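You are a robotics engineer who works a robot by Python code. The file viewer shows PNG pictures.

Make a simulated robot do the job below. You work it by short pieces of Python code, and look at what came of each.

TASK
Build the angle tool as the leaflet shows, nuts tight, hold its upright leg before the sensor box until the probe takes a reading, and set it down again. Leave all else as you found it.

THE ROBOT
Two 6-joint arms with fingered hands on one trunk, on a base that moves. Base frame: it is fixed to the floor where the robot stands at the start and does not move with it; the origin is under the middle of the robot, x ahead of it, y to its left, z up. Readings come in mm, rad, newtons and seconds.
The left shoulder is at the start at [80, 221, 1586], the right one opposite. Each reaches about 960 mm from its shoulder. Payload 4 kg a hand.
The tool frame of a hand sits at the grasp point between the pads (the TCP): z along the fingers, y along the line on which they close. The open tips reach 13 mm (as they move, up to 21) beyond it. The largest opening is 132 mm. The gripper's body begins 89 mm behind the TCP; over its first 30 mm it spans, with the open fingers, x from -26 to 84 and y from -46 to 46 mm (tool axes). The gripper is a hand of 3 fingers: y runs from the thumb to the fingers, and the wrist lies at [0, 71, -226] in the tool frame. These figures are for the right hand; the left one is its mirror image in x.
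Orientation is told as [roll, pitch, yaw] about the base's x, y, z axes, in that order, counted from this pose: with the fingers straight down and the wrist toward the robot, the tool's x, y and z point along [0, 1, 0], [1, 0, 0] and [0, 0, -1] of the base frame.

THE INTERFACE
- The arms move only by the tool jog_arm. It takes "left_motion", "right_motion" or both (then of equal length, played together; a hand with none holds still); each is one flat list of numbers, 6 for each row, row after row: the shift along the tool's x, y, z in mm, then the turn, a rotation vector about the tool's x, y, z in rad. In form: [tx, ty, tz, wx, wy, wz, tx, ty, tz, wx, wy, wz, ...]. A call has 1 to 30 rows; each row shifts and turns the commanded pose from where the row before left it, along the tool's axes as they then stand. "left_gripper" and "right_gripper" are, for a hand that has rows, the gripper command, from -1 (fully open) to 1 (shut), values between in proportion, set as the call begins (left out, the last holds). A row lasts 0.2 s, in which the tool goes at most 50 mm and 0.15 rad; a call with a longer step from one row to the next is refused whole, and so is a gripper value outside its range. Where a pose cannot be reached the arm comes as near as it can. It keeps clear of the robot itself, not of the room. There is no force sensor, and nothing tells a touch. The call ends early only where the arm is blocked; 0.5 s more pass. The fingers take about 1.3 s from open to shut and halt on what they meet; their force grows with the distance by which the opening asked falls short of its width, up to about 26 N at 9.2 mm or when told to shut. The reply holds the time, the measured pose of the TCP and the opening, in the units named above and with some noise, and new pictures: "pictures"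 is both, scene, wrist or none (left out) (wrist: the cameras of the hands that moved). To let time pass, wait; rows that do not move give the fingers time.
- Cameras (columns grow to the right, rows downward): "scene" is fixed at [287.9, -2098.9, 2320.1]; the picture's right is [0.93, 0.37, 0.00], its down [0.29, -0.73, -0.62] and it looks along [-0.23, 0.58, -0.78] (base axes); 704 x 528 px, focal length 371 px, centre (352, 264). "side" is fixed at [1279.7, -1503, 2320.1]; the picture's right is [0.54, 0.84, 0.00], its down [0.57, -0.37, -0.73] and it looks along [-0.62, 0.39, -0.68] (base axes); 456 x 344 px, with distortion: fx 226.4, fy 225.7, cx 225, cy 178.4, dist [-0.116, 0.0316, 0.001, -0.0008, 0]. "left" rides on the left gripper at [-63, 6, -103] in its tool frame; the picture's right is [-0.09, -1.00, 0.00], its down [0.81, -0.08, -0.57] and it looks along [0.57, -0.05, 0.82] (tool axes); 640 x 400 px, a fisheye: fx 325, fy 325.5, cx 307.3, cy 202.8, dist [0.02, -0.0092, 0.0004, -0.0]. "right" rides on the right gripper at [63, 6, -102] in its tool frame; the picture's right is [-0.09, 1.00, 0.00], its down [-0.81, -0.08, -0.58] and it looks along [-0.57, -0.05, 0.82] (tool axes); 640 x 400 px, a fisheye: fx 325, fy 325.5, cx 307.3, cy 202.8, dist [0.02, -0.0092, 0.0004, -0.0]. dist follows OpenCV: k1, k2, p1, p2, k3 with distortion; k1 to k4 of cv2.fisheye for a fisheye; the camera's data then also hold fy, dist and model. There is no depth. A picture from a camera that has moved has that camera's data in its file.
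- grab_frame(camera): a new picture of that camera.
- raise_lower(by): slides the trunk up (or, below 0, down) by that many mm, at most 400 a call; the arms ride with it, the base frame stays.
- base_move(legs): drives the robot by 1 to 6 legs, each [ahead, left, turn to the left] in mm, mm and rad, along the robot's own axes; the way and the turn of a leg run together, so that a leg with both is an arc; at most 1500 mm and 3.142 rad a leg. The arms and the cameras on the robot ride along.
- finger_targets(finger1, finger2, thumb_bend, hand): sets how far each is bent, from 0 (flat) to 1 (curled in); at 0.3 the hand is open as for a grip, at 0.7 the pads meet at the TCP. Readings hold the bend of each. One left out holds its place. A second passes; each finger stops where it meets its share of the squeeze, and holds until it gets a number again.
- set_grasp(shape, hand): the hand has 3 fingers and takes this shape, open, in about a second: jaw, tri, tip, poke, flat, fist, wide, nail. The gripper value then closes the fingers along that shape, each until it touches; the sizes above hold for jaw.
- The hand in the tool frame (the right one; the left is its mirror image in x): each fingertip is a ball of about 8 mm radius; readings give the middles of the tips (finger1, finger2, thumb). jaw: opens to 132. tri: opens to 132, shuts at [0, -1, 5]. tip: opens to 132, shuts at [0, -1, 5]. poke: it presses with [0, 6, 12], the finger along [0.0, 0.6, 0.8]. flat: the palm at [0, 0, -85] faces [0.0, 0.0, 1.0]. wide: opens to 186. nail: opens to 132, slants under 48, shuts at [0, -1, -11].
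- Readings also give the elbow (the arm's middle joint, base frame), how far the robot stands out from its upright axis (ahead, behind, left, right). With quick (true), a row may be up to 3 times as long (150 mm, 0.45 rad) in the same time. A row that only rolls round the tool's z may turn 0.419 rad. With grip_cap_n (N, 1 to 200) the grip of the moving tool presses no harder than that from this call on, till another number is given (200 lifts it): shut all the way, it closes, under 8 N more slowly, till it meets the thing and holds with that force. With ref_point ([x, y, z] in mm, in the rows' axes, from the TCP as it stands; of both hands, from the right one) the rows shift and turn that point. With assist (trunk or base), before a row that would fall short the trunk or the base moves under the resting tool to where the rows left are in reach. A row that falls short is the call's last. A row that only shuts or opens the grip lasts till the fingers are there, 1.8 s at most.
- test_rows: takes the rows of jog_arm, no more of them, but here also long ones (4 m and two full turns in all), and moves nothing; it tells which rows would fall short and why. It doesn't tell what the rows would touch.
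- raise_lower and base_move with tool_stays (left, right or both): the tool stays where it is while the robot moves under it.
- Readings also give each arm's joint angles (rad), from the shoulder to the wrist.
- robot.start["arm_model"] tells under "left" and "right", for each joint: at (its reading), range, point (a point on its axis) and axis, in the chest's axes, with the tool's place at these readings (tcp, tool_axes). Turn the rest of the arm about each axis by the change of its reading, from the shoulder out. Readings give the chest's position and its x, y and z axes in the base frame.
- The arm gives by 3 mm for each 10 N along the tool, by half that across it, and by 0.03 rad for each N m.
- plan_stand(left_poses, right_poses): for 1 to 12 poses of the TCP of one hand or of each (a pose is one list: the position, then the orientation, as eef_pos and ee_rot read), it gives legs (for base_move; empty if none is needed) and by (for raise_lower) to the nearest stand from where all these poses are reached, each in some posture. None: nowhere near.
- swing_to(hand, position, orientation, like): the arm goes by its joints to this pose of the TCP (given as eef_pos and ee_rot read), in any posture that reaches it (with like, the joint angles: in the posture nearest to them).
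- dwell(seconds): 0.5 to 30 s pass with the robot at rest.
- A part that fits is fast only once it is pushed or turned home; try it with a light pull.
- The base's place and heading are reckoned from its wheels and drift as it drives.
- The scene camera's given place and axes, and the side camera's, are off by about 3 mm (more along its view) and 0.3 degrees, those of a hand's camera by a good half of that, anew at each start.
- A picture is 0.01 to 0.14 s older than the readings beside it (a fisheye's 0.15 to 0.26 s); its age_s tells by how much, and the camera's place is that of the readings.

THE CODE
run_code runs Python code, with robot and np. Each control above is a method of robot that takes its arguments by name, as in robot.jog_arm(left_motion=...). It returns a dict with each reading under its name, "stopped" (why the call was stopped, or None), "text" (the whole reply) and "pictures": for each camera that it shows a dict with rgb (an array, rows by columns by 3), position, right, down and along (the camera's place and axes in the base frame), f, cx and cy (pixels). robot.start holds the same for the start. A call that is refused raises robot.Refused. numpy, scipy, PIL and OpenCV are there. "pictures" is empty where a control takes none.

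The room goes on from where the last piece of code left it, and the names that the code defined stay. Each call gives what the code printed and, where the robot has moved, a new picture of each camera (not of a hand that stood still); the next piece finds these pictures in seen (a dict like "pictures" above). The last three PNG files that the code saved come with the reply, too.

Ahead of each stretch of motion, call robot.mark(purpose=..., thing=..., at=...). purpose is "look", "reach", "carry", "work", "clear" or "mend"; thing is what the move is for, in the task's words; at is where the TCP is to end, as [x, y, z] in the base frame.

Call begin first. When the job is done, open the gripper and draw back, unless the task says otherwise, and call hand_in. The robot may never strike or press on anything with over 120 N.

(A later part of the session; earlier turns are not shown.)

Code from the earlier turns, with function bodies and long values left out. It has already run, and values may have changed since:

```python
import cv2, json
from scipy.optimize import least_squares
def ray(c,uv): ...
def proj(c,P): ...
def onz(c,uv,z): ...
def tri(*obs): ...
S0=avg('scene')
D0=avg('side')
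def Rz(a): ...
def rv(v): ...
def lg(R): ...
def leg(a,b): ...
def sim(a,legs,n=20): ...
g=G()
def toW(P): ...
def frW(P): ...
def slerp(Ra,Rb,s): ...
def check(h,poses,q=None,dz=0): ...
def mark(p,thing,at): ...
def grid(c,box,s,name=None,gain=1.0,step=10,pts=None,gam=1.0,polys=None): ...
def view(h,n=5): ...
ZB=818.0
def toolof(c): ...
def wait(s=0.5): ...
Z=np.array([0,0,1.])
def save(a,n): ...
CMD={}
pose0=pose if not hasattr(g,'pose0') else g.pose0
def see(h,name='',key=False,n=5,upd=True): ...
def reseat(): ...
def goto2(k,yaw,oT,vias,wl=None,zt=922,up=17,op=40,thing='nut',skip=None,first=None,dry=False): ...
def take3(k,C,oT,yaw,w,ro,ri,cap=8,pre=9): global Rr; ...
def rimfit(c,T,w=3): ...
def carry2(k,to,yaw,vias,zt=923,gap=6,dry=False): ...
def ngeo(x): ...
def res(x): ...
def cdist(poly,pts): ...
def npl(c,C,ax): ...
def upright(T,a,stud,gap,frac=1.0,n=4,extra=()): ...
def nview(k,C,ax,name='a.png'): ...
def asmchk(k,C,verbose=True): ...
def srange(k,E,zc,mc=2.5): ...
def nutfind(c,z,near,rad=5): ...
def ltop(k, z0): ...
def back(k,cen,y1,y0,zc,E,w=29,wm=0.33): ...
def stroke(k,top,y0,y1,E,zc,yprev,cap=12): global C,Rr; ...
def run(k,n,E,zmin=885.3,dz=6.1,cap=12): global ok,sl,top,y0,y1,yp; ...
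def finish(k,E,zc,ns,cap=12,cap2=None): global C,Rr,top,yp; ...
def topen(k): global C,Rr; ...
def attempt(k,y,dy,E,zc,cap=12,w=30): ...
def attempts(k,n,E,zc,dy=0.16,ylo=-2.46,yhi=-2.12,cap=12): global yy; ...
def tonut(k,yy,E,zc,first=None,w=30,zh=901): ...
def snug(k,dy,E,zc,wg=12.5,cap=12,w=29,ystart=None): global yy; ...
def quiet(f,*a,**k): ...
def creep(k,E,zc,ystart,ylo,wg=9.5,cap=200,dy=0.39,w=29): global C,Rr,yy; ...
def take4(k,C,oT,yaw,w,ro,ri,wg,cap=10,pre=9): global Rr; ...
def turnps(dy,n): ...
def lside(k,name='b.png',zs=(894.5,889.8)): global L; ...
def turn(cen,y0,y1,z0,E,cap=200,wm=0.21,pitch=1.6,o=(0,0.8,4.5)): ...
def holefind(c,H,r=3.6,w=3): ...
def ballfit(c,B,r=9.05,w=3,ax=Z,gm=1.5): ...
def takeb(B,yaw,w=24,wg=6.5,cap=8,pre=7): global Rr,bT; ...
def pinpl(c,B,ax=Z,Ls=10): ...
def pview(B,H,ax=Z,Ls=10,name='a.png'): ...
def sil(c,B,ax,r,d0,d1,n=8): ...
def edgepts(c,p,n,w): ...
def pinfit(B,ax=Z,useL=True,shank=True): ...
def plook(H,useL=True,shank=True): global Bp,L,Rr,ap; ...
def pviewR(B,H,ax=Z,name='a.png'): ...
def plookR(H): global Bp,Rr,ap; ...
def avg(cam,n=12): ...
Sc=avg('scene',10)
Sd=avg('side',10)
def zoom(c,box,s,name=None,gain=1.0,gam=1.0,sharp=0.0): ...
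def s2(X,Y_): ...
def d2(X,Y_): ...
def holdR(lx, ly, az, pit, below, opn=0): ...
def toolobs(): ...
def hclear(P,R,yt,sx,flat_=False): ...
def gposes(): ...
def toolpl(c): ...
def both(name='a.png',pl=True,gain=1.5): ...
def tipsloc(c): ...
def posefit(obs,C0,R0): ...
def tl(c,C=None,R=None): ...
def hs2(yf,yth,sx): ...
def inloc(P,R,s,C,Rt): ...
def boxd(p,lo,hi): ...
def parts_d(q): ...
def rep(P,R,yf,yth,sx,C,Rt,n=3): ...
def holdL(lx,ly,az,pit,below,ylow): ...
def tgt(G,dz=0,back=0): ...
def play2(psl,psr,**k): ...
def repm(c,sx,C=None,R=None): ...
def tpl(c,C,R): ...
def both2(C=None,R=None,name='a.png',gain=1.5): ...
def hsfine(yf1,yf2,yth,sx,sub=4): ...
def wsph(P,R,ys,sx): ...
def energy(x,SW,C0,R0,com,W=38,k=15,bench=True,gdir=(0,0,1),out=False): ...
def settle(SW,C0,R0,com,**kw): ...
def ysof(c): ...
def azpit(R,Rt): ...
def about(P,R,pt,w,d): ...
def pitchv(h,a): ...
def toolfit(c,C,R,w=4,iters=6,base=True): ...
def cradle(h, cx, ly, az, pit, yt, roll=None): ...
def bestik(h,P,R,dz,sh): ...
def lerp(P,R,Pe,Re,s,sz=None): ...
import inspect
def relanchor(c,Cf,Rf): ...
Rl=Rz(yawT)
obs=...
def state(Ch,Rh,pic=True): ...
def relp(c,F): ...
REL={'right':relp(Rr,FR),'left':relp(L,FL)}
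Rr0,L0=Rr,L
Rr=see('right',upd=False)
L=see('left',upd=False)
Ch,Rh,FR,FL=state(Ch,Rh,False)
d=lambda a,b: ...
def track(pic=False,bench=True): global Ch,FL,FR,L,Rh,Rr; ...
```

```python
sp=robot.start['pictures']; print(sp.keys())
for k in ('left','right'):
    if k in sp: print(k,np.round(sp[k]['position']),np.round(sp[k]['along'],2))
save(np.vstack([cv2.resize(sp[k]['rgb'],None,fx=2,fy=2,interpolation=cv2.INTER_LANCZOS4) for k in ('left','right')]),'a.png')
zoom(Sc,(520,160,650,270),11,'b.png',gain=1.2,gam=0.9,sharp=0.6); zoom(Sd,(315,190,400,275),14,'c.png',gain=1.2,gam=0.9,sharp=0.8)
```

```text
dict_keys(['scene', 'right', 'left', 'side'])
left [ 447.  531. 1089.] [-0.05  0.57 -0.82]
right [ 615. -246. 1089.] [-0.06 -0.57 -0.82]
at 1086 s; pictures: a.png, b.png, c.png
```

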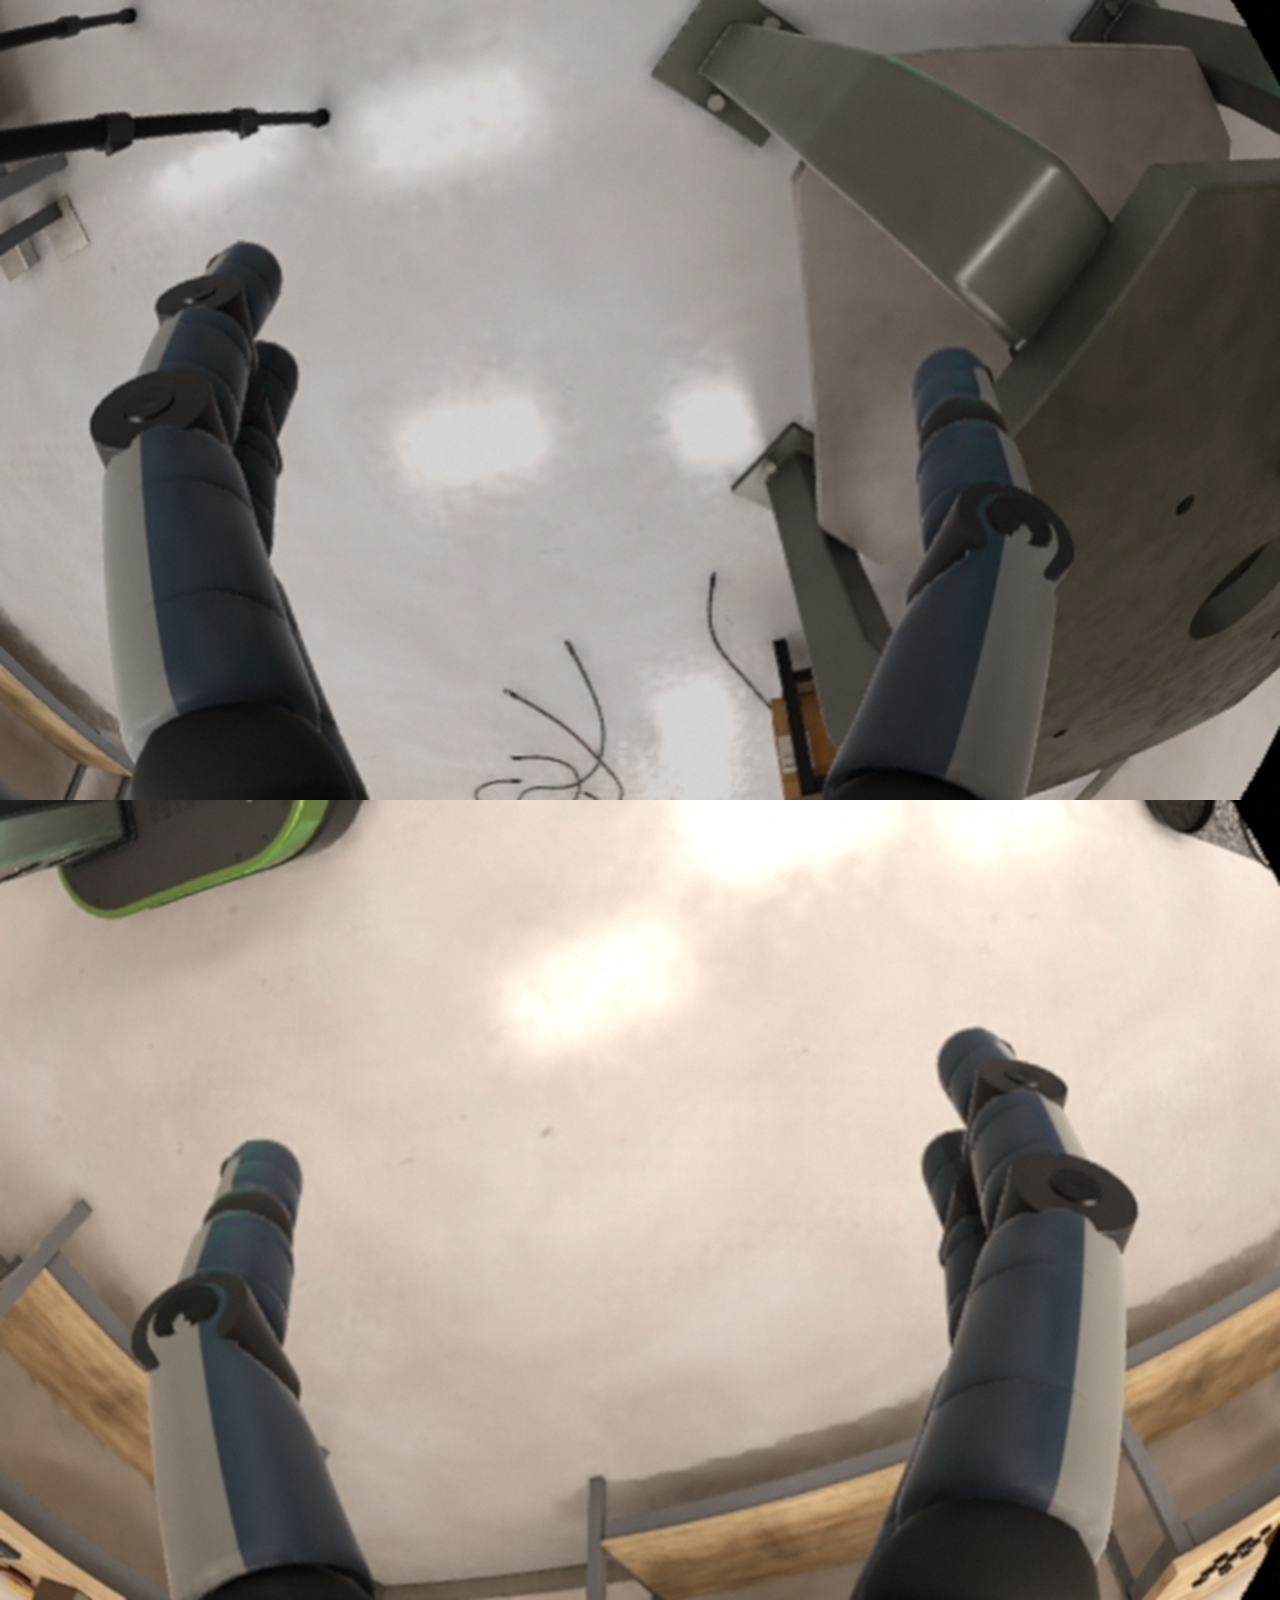

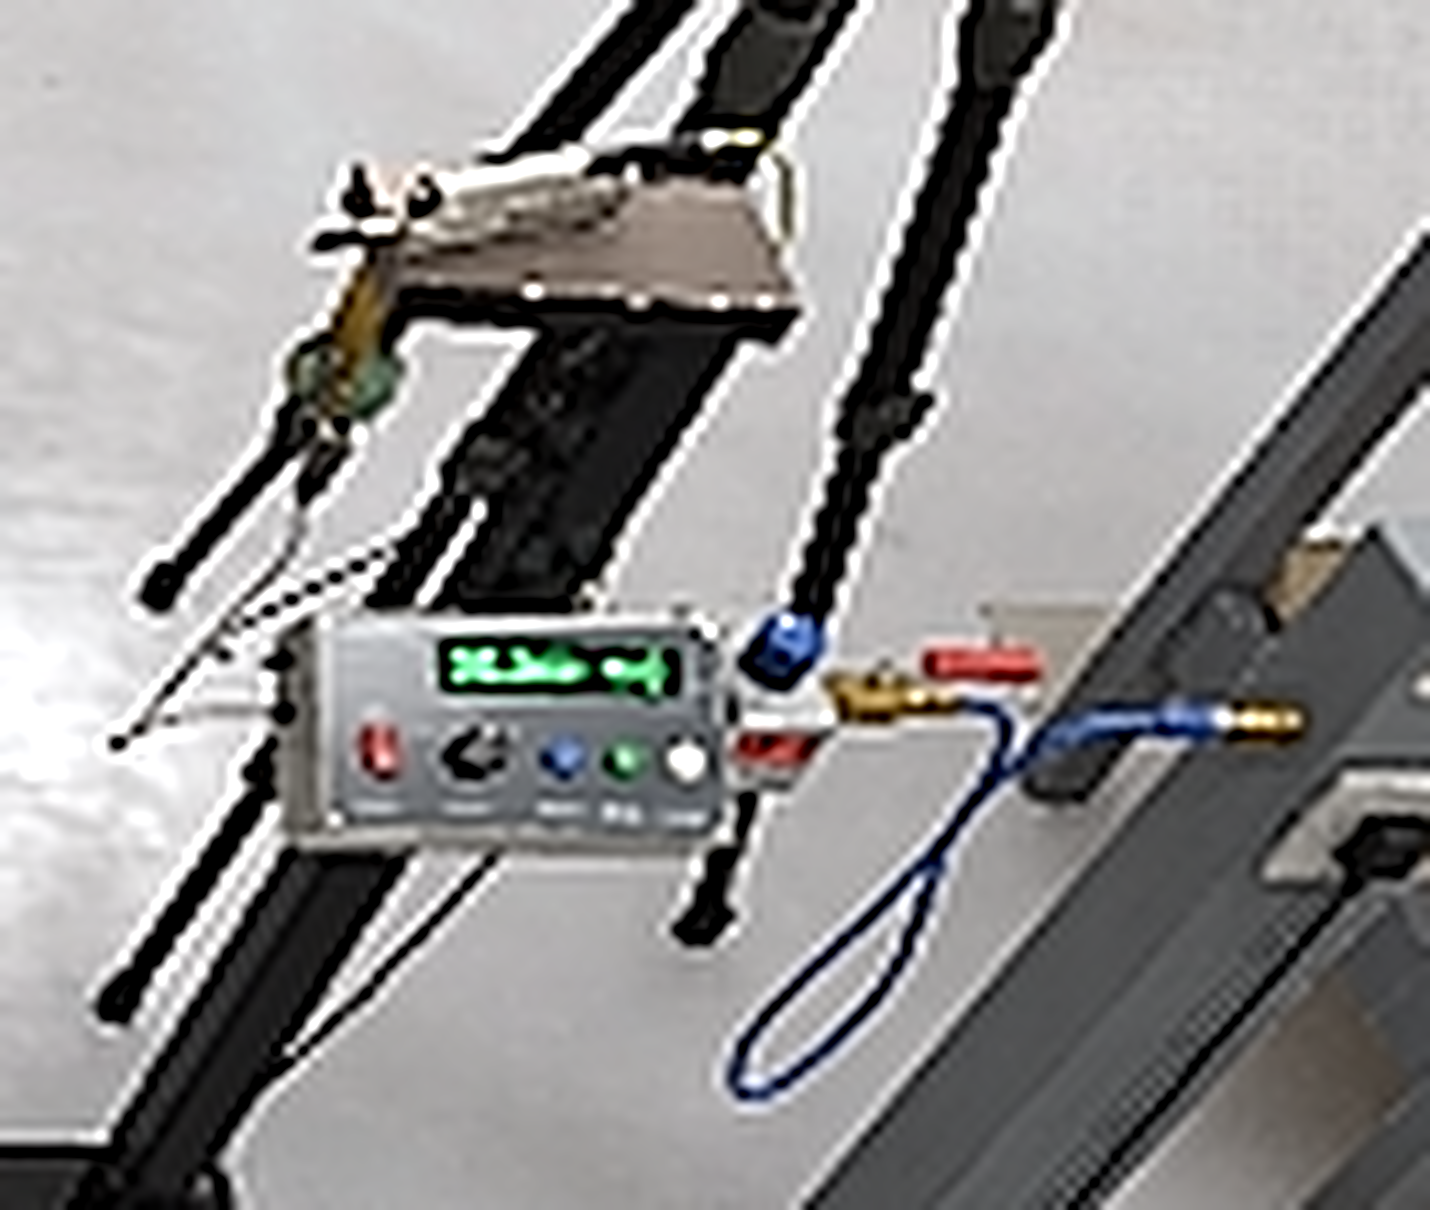

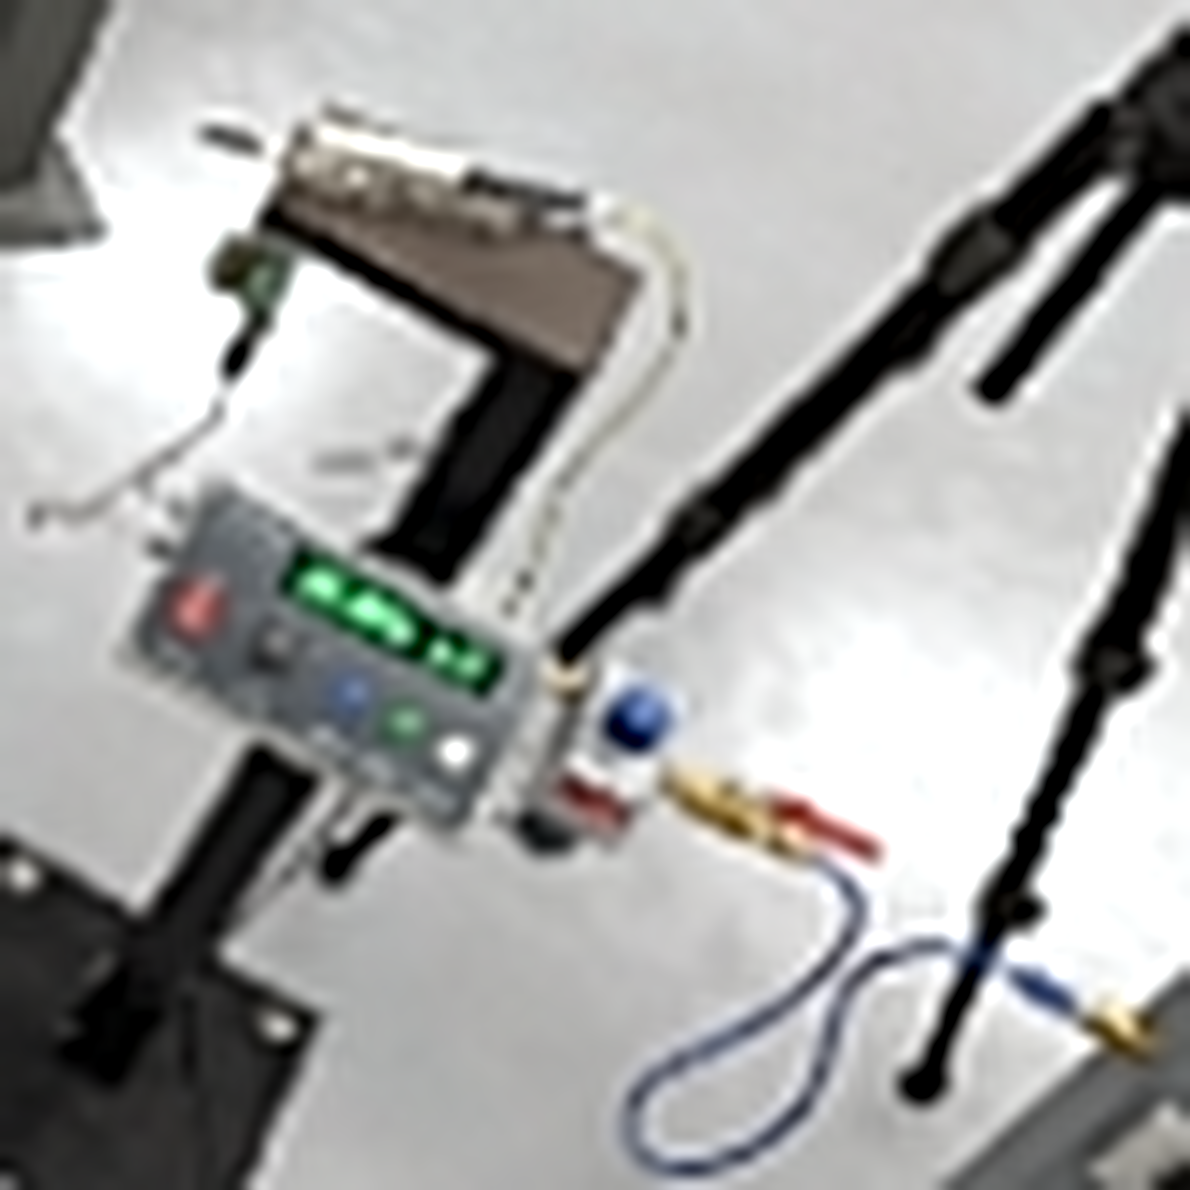

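```python
def rigid(h,C,w,d):
    P,R=CMD[h][:2]; Q=rv(np.array(w,float)); return C+Q@(P-C)+d,Q@R
up=Rh[:,2]; w=np.cross(up,Z); w=w/np.linalg.norm(w)*np.arcsin(np.linalg.norm(w)); print(Rl.T@w)
n=9; ss=[0.5-0.5*np.cos(np.pi*(i+1)/n) for i in range(n)]
psr=[rigid('right',Ch,w*s,np.array([0,0,31.0])*s) for s in ss]; psl=[rigid('left',Ch,w*s,np.array([0,0,30.0])*s) for s in ss]
print(check('right',psr),check('left',psl))
mark('carry','angle tool (raise and level)',psr[-1][0])
play2(psl,psr)
Ch=Ch+[0,0,30.5]; Rh=rv(w)@Rh
track(True)
```

```text
[-0.028 -0.087  0.   ]
{'margin': np.float64(0.35), 'err': np.float64(0.0), 'dq': np.float64(0.05), 'q': array([ 0.43,  0.12,  0.  ,  1.1 ,  1.78, -1.64,  1.13])} {'margin': np.float64(0.65), 'err': np.float64(0.0), 'dq': np.float64(0.02), 'q': array([-0.29,  0.18,  0.  ,  1.33,  0.52, -1.35, -1.48])}
left 1088.5 e [ 0.9 -0.  -0.6] [0.005 0.006 0.002] [[-12.1, 31.9, 4.8], [12.3, 33.2, 5.4], [-0.2, -33.2, 3.4]] None
right 1088.5 e [ 2.8 -0.1 -2.9] [ 0.004 -0.002 -0.003] [[12.8, 32.5, 7.0], [-12.2, 30.1, 5.8], [0.3, -22.9, 4.4]] None
loc  126 rms 0.18 Pt [545.83 -35.22 938.34] d [ 0.15  0.46 -0.72] rpy [ 0.197  1.088 -1.86 ]
loc  144 rms 0.32 Pt [496.55  49.45 939.22] d [-1.09  1.24 -1.46] rpy [ 0.213 -1.213 -1.878]
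R fit [504.5  13.7 921.7] [-0.006  0.003  0.038]
L fit [504.2  15.9 921.3] [-0.004 -0.001  0.046]
tips R [[64.1, -50.8, -14.3], [39.7, -44.7, -13.9], [53.0, -24.7, 34.9]] (1.279, 0.466)
tips L [[-27.0, 14.1, 45.4], [-2.7, 15.7, 48.2], [-13.2, 39.6, -14.2]] (-1.439, 0.353)
[('f1', [(-0.0, 'flat'), (6.2, 'leg'), (15.4, 'disc')]), ('f2', [(-0.7, 'flat'), (3.9, 'disc'), (5.1, 'slsc')]), ('th', [(4.4, 'leg'), (13.5, 'sc'), (26.7, 'flat')])]
[('f1', [(19.7, 'sa'), (30.6, 'sd'), (34.6, 'wsa')]), ('f2', [(25.3, 'sa'), (27.9, 'sb'), (36.5, 'ballL')]), ('th', [(-2.3, 'disc'), (-0.3, 'slsa'), (1.2, 'flat')])]
lowest rim above bench 49.6 at 1.4
  rel right [ 0.66  0.17 -0.97] [-0.004  0.016  0.013]
  rel left [0.47 1.12 0.03] [-0.011  0.021  0.009]
at 1089 s; pictures: scene, right, left, side, a.png
```

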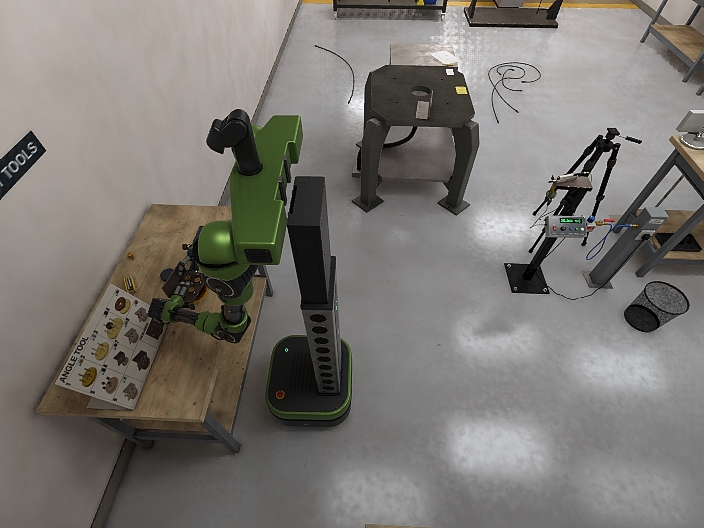

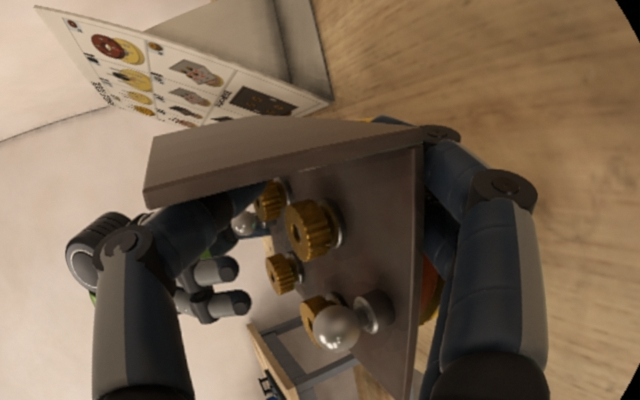

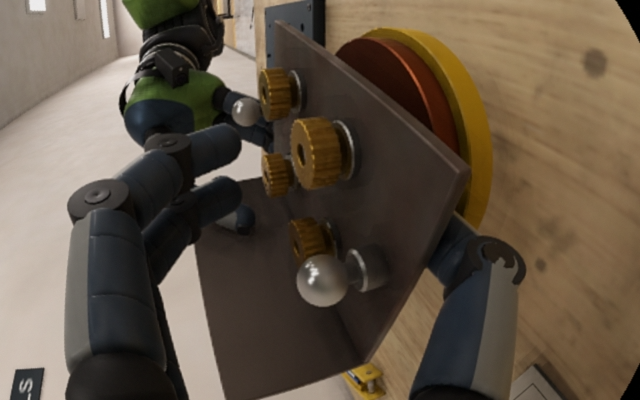

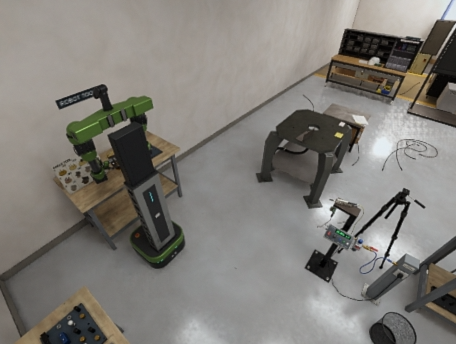

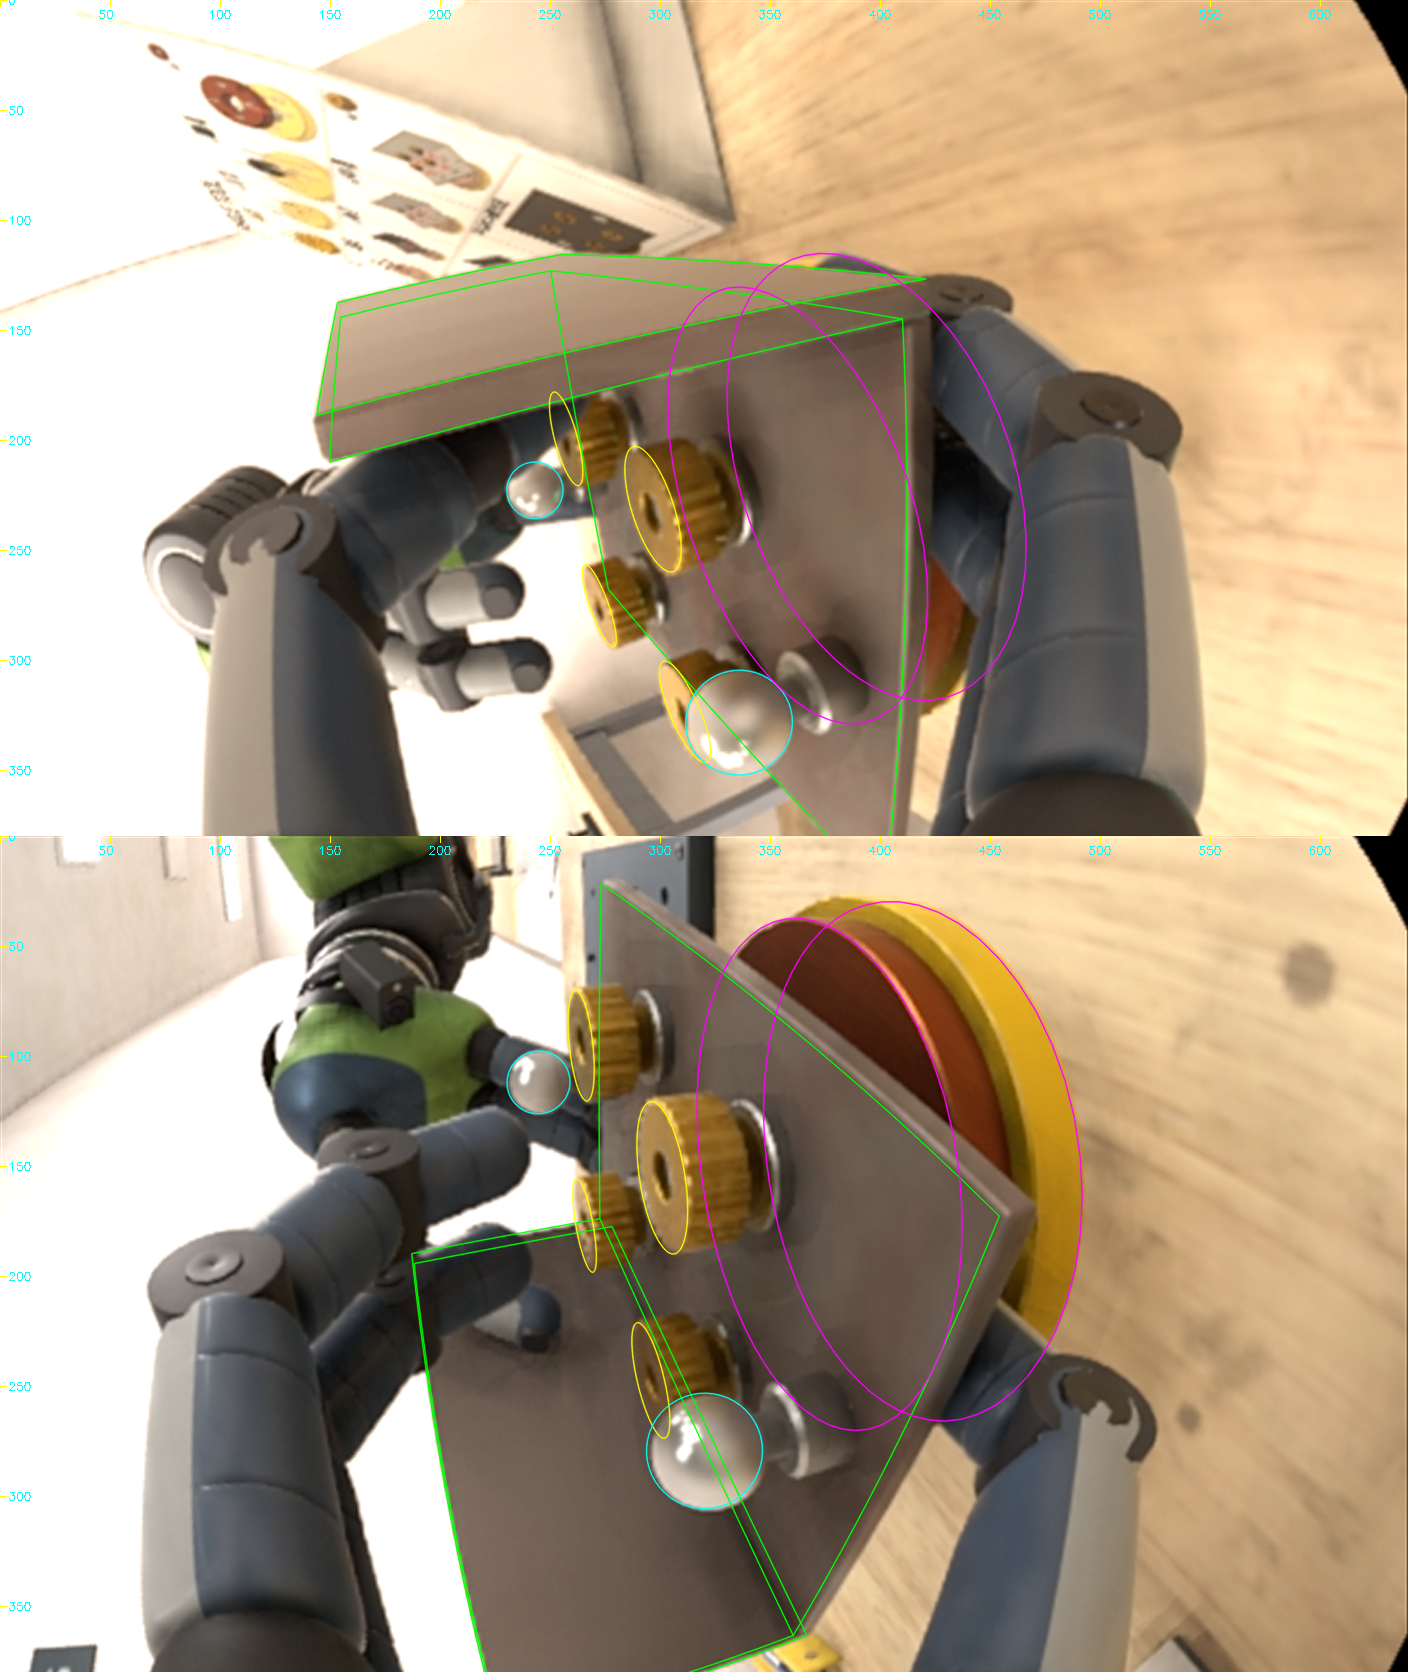

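```python
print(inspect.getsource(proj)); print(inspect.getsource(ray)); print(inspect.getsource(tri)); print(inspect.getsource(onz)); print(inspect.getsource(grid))
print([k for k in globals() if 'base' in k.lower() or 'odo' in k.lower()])
print(S0['position'],Sc['position'],D0['position'],Sd['position'])
sc=avg('scene',6); sd=avg('side',6)
u8=lambda c:dict(c,rgb=np.clip(c['rgb'],0,255).astype(np.uint8))
save(np.hstack([grid(u8(S0),(370,100,570,340),4,None,1.4,gam=0.8,step=20),grid(u8(sc),(200,200,400,440),4,None,1.4,gam=0.8,step=20)]),'a.png')
save(np.hstack([grid(u8(D0),(240,90,380,290),5,None,1.4,gam=0.8,step=20),grid(u8(sd),(70,80,210,280),5,None,1.4,gam=0.8,step=20)]),'b.png')
```

```text
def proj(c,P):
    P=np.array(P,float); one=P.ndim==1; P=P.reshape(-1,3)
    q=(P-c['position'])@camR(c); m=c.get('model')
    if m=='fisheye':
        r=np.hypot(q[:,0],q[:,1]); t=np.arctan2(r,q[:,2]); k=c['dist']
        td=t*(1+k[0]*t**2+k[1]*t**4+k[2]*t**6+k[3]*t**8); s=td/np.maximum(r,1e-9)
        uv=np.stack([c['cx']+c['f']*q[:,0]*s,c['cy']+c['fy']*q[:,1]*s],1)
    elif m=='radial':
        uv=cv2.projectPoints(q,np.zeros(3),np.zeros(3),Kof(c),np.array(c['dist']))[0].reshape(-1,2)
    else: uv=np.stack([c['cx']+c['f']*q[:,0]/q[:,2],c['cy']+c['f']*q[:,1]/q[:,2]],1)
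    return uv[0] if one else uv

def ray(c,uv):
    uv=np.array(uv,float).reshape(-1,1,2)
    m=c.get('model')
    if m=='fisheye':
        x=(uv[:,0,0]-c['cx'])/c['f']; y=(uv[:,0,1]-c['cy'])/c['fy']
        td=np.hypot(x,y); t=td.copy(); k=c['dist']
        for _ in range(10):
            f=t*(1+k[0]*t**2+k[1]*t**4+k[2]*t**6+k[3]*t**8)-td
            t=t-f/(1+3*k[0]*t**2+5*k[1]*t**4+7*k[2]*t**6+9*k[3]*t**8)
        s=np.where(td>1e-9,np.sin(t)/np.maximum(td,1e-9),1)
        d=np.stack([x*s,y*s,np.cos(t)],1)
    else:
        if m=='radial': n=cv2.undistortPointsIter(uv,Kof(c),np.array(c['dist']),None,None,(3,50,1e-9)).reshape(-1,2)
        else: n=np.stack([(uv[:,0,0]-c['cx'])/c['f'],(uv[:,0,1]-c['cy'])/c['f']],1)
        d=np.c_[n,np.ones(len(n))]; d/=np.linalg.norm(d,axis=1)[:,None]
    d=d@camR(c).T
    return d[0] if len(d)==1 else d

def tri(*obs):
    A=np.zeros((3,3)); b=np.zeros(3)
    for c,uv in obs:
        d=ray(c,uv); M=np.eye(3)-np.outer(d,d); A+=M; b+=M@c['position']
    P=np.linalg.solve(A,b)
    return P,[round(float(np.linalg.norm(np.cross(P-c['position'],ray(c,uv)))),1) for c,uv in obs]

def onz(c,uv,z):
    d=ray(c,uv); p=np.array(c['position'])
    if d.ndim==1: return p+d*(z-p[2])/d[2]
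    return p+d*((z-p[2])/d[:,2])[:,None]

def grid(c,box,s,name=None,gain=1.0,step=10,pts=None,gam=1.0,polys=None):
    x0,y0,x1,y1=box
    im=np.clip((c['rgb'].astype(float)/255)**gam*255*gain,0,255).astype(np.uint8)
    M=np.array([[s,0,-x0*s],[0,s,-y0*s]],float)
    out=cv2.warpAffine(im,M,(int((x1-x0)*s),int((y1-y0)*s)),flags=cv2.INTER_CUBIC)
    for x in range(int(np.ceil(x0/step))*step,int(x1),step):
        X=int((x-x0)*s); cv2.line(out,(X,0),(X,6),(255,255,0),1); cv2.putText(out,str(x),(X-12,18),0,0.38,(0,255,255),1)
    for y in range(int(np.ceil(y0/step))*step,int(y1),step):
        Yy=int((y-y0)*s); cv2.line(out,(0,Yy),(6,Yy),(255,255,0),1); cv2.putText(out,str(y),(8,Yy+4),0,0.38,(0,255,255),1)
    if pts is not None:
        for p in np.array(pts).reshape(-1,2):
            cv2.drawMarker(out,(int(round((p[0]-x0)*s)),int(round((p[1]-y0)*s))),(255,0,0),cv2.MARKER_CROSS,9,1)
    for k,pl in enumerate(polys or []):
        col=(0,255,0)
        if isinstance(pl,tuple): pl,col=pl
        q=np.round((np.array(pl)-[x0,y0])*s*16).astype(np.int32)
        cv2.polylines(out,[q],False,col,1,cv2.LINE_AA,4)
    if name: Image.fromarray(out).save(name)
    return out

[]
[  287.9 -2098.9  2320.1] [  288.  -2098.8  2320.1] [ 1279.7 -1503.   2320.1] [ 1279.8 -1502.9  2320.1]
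at 1089 s; pictures: a.png, b.png
```

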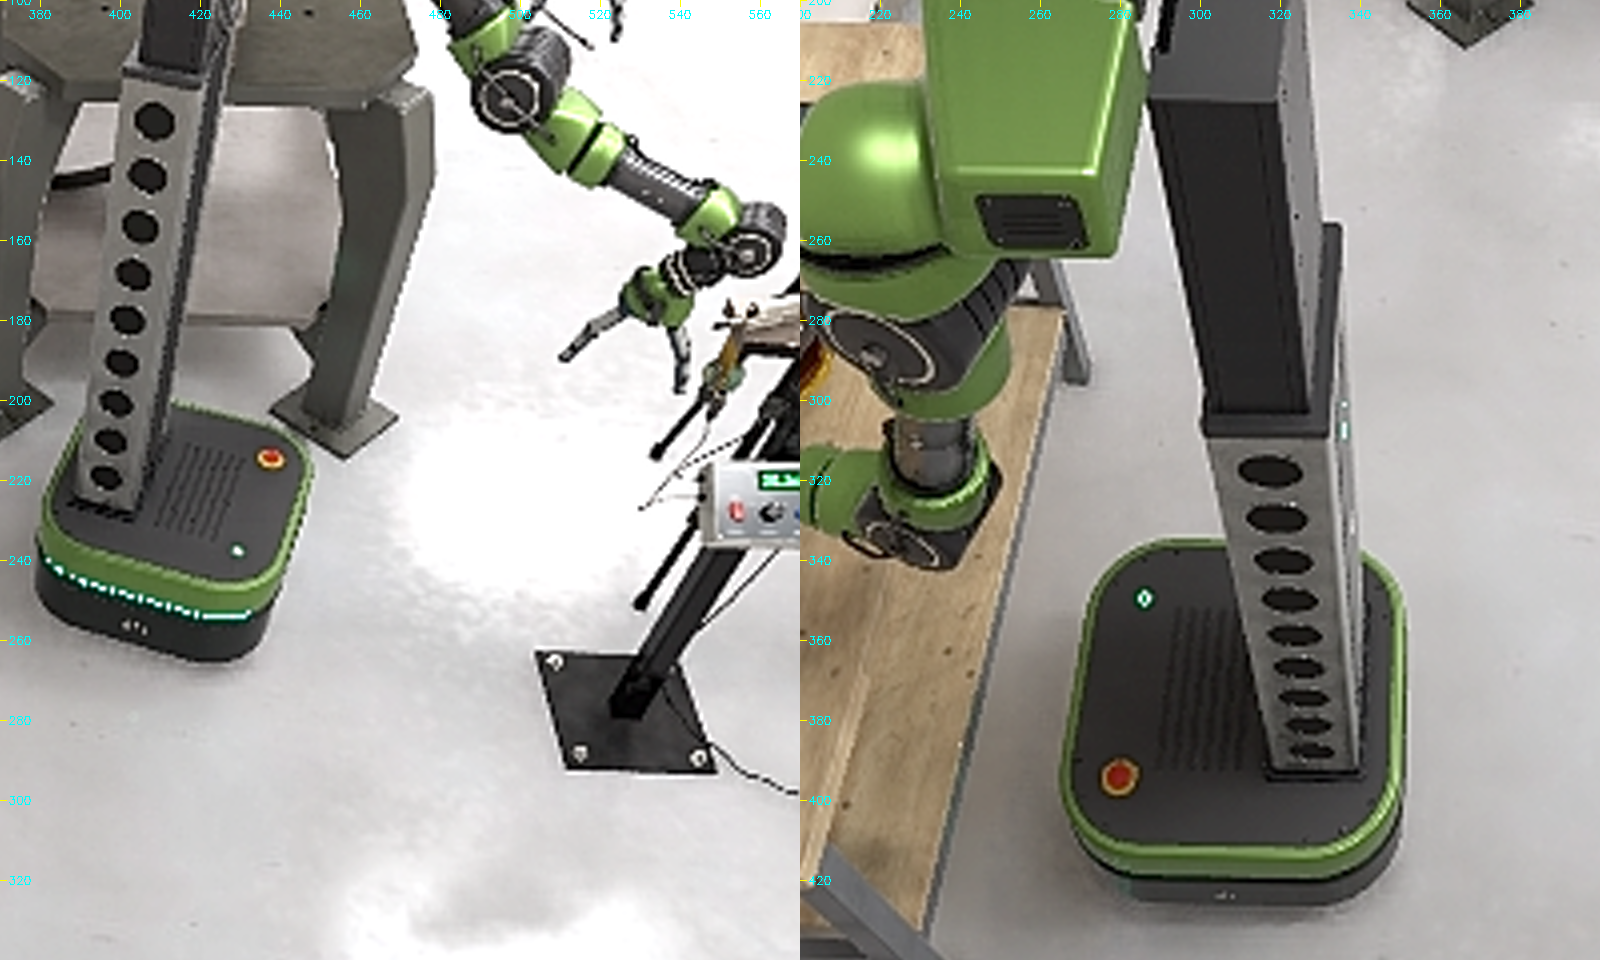

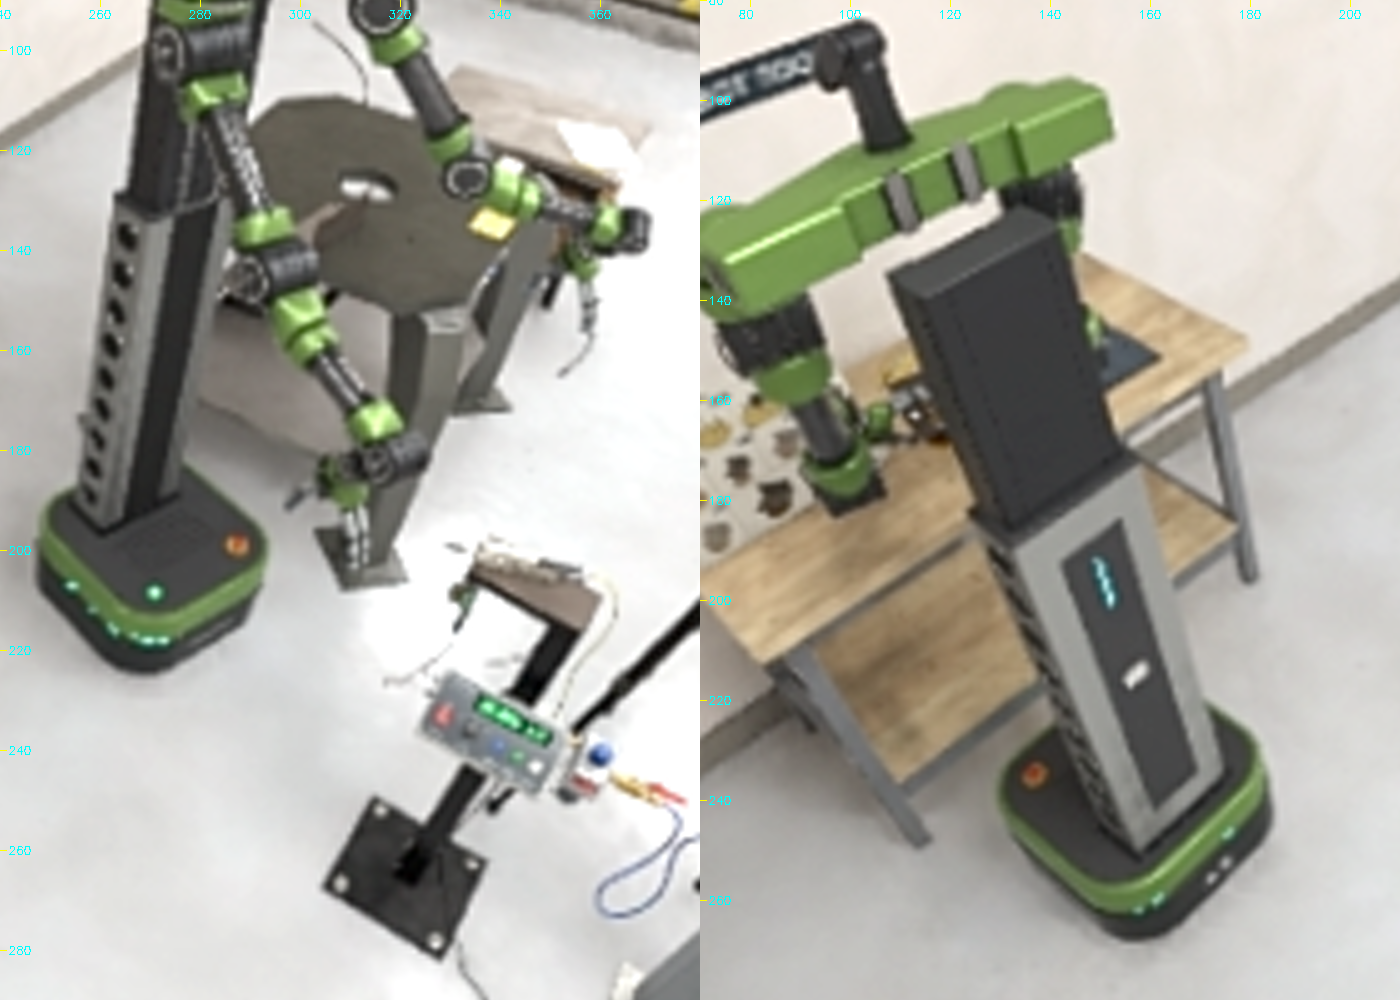

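```python
ES,e1=tri((S0,(437.75,214.5)),(D0,(287.4,199))); LD,e2=tri((S0,(429.4,237.75)),(D0,(271,208.4))); print(ES.round(),e1,LD.round(),e2)
def basefit(obs,x0):
    f=lambda x:np.concatenate([proj(c,np.r_[x[:2],0]+Rz(x[2]/1000)@p)-np.array(uv) for c,p,uv in obs])
    s=least_squares(f,np.array([x0[0],x0[1],x0[2]*1000.])); print('res',s.fun.round(1)); return np.array([s.x[0],s.x[1],s.x[2]/1000])
odo=np.array(g.r['robot x, y, heading'])
B0=basefit([(sc,ES,(279.75,394.25)),(sc,LD,(286,349.5)),(sd,ES,(137,234.6))],odo); print(B0,odo)
ft=onz(S0,[(503.75,262.75),(511.75,292.25),(549,293.25),(538.75,263.75)],10); print(ft.round()); print([round(float(np.arctan2(*(ft[(i+1)%4]-ft[i])[1::-1])),3) for i in range(4)])
ft2=onz(D0,[(315.4,249.4),(304.6,267.4),(328.6,281.8),(337.6,262)],10); print(ft2.round()); print([round(float(np.arctan2(*(ft2[(i+1)%4]-ft2[i])[1::-1])),3) for i in range(4)])
print('2nd bench corner',onz(sd,(85,286),821).round(),onz(sd,(0,338),821).round(),onz(sd,(122,343),821).round(),onz(sc,(366,524),821).round(),onz(sc,(425,527),821).round())
print('bench',onz(sc,[(152,204),(37,413),(204,421)],821).round(),onz(sd,(180,148),821).round())
print(g.b,lg(g.R),toW(np.r_[odo[:2],0]))
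```

```text
[140. 129. 274.] [0.6, 0.6] [ 140. -134.  268.] [1.7, 1.7]
res [ 0.  -0.3 -0.   0.6  0.2 -0.3]
[ -257.709 -1409.904    -2.782] [ -253.9   -1416.3      -2.857]
[[ 739.   68.   10.]
 [ 831. -201.   10.]
 [1092. -108.   10.]
 [1000.  159.   10.]]
[-1.24, 0.341, 1.903, -2.805]
[[ 747.   67.   10.]
 [ 831. -199.   10.]
 [1089. -106.   10.]
 [ 999.  156.   10.]]
[-1.265, 0.347, 1.904, -2.801]
2nd bench corner [  308. -1997.   821.] [  370. -2488.   821.] [  765. -1869.   821.] [  298. -1997.   821.] [  482. -1933.   821.]
bench [[-1418.  -998.   821.]
 [-1024. -2132.   821.]
 [ -397. -1919.   821.]] [-797. -791.  821.]
[ -295.3 -1272.4     0. ] [-0.    -0.    -2.855] [  0.967 149.734   0.   ]
at 1089 s; pictures: none, as the robot has not moved
```

```python
REL={'right':relp(Rr,FR),'left':relp(L,FL)}
def track2(pic=False,n=4):
    global Rr,L,FR,FL
    Rr=view('right',n); L=view('left',n); out=[]
    for h,c in (('right',Rr),('left',L)):
        p0,R0=g.rel[h]; F=toolfit(c,c['Pt']+c['Rt']@p0,c['Rt']@R0); out.append(F); p,R=relp(c,F); g.rel[h]=(p,R)
        print(h,'rel',(p-REL[h][0]).round(1),lg(REL[h][1].T@R).round(3),'tips',tl(c,*F),'up',F[1][:,2].round(3),'z',F[0][2].round(1))
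    FR,FL=out
    if pic: save(np.vstack([grid(c,(0,0,640,400),2.2,None,1.3,gam=0.85,step=50,polys=tpl(c,*F)) for c,F in ((Rr,FR),(L,FL))]),'a.png')
g.rel=dict(REL)
P0,_=pose0('right'); mark('carry','angle tool (away from the bench)',P0+[-110,0,0])
g.r=robot.base_move(legs=[[-110,0,0]]); print(g.r['time'],g.r['stopped'],g.r['robot x, y, heading'],g.r['right_fingertips'],g.r['left_fingertips'])
CMD.clear()
track2(True)
```

```text
1090.7 None [-149.9, -1379.8, -2.851] [[12.8, 32.5, 7.0], [-12.2, 30.1, 5.8], [0.3, -22.9, 4.4]] [[-12.1, 31.9, 4.8], [12.3, 33.2, 5.4], [-0.2, -33.2, 3.4]]
Traceback (most recent call last):
  File "code456", line 14, in <module>
    track2(True)
    ~~~~~~^^^^^^
  File "code456", line 6, in track2
    p0,R0=g.rel[h]; F=toolfit(c,c['Pt']+c['Rt']@p0,c['Rt']@R0); out.append(F); p,R=relp(c,F); g.rel[h]=(p,R)
                                ~^^^^^^
KeyError: 'Pt'
at 1091 s; pictures: scene, right, left, side
```

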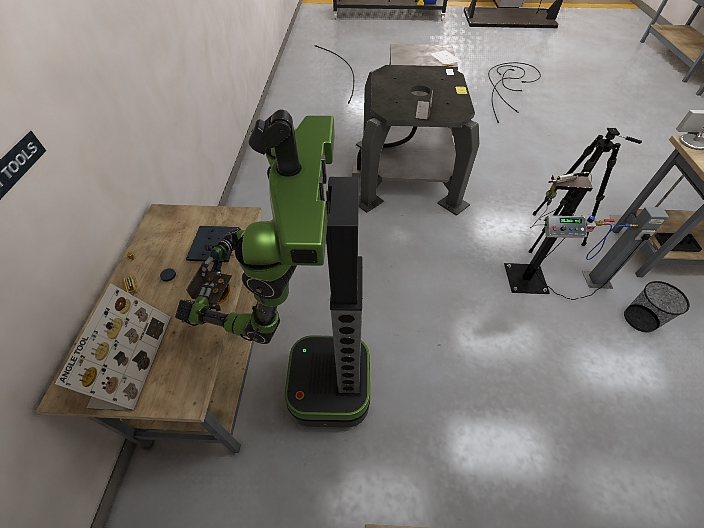

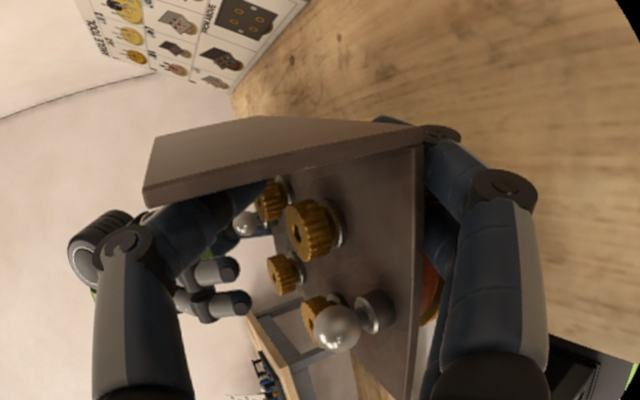

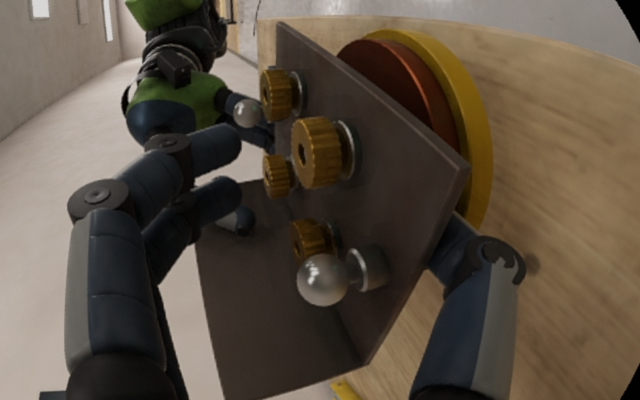

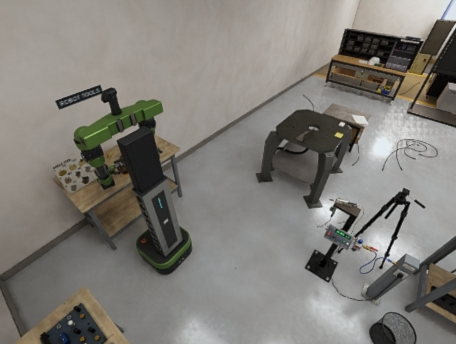

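```python
def track2(pic=False,n=4):
    global Rr,L,FR,FL
    Rr=view('right',n); L=view('left',n); out=[]
    for h,c in (('right',Rr),('left',L)):
        toolof(c)
        p0,R0=g.rel[h]; F=toolfit(c,c['Pt']+c['Rt']@p0,c['Rt']@R0); out.append(F); p,R=relp(c,F); g.rel[h]=(p,R)
        print(h,'rel',(p-REL[h][0]).round(1),lg(REL[h][1].T@R).round(3),'tips',tl(c,*F),'up',F[1][:,2].round(3),'z',F[0][2].round(1))
    FR,FL=out
    if pic: save(np.vstack([grid(c,(0,0,640,400),2.2,None,1.3,gam=0.85,step=50,polys=tpl(c,*F)) for c,F in ((Rr,FR),(L,FL))]),'a.png')
track2()
def comp(a,b): return np.r_[a[:2]+Rz(a[2])[:2,:2]@b[:2],a[2]+b[2]]
def inv2(a): return np.r_[-(Rz(-a[2])[:2,:2]@a[:2]),-a[2]]
odo1=np.array(g.r['robot x, y, heading']); T_OT=comp(B0,inv2(odo)); B1=comp(T_OT,odo1); print(B1)
def inrob(Pw):
    o=np.array(g.r['robot x, y, heading']); return Rz(-o[2])@(frW(Pw)-[o[0],o[1],0])
print('cam',inrob(Rr['position']).round(),'tool',inrob(FR[0]).round(),'leg',inrob(FR[0]+FR[1]@[70.1,0,32]).round(),'yaw',lg(Rz(-odo1[2])@g.R@FR[1]).round(3))
WP=[B1,np.array([-60,-1080,-1.95]),np.array([-15,-710,-0.98]),np.array([20,-335,0.0])]
legs=[leg(WP[i],WP[i+1]) for i in range(3)]; print(np.round(legs,3))
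tr=sim(B1,legs)
pts=np.array([[558,-295],[590,-70],[520,-420],[520,110],[200,180],[200,-440],[-290,250],[-290,-250],[290,250],[290,-250]])
obst={'bench2':[(303,-1997),(530,-1933),(765,-1869)],'leaflet':[(-827,-1597),(-679,-1992)],'ped':[(-512,342),(-137,475),(238,608)],'station':[(712,-126),(739,68),(831,-201),(830,-230)]}
for k,v in obst.items(): print(k,round(min(np.linalg.norm(a[:2]+Rz(a[2])[:2,:2]@p-np.array(o)) for a in tr for p in pts for o in v)))
print(tr[::5].round(2))
```

```text
right rel [-0.1  0.7 -0.2] [-0.007 -0.001  0.006] tips [[64.0, -50.7, -14.2], [39.6, -44.4, -13.7], [53.1, -24.8, 35.3]] up [0.008 0.007 1.   ] z 920.1
left rel [ 0.4 -0.4 -0. ] [ 0.005 -0.005  0.012] tips [[-27.0, 14.5, 45.8], [-2.7, 15.7, 48.5], [-13.2, 39.5, -13.9]] up [-0.004  0.008  1.   ] z 919.7
[ -156.724 -1365.743    -2.776]
cam [ 556. -293.  982.] tool [ 506. -133.  920.] leg [ 574. -148.  952.] yaw [-0.007  0.007 -0.213]
[[-277.332 -139.468    0.826]
 [-377.818   87.199    0.97 ]
 [-151.597  361.646    0.98 ]]
bench2 535
leaflet 133
ped 491
station 198
[[ -146.5  -1354.06    -2.73]
 [ -103.09 -1289.91    -2.53]
 [  -73.75 -1218.21    -2.32]
 [  -59.74 -1142.01    -2.12]
 [  -49.35 -1063.8     -1.9 ]
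 [   -8.48  -976.16    -1.66]
 [   10.14  -881.27    -1.42]
 [    5.43  -784.69    -1.17]
 [   -4.61  -693.37    -0.93]
 [   34.51  -603.75    -0.69]
 [   50.72  -507.32    -0.44]
 [   43.06  -409.83    -0.2 ]]
at 1091 s; pictures: none, as the robot has not moved
```

```python
Pend=comp(inv2(T_OT),WP[-1]); tcp=inrob(pose0('right')[0]); at=np.r_[Pend[:2],0]+Rz(Pend[2])@tcp
robot.mark(purpose='carry',thing='angle tool (to the sensor box)',at=[round(float(x),1) for x in at])
lg3=[[round(float(l[0]),1),round(float(l[1]),1),round(float(l[2]*1.01),3)] for l in legs]
g.r=robot.base_move(legs=lg3); print(g.r['time'],g.r['stopped'],g.r['robot x, y, heading'],g.r['right_fingertips'],g.r['left_fingertips'])
odo2=np.array(g.r['robot x, y, heading']); print(comp(T_OT,odo2))
track2(True,8)
```

```text
1108.4 None [53.4, -348.1, 0.02] [[12.0, 36.4, 7.8], [-12.5, 30.9, 6.5], [0.3, -22.9, 4.4]] [[-12.1, 31.9, 4.8], [12.3, 33.2, 5.4], [-0.4, -36.0, 3.9]]
[ -30.993 -321.747    0.095]
right rel [ 1.3  0.2 -0.8] [ 0.006 -0.015  0.005] tips [[61.9, -51.1, -19.1], [38.1, -43.6, -15.6], [52.4, -23.7, 34.0]] up [0.    0.008 1.   ] z 919.9
left rel [1.2 0.1 0.2] [-0.011  0.003  0.01 ] tips [[-28.2, 14.0, 45.4], [-3.9, 15.3, 48.2], [-14.0, 40.6, -16.7]] up [-0.008 -0.028  1.   ] z 921.4
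at 1118 s; pictures: scene, right, left, side, a.png
```

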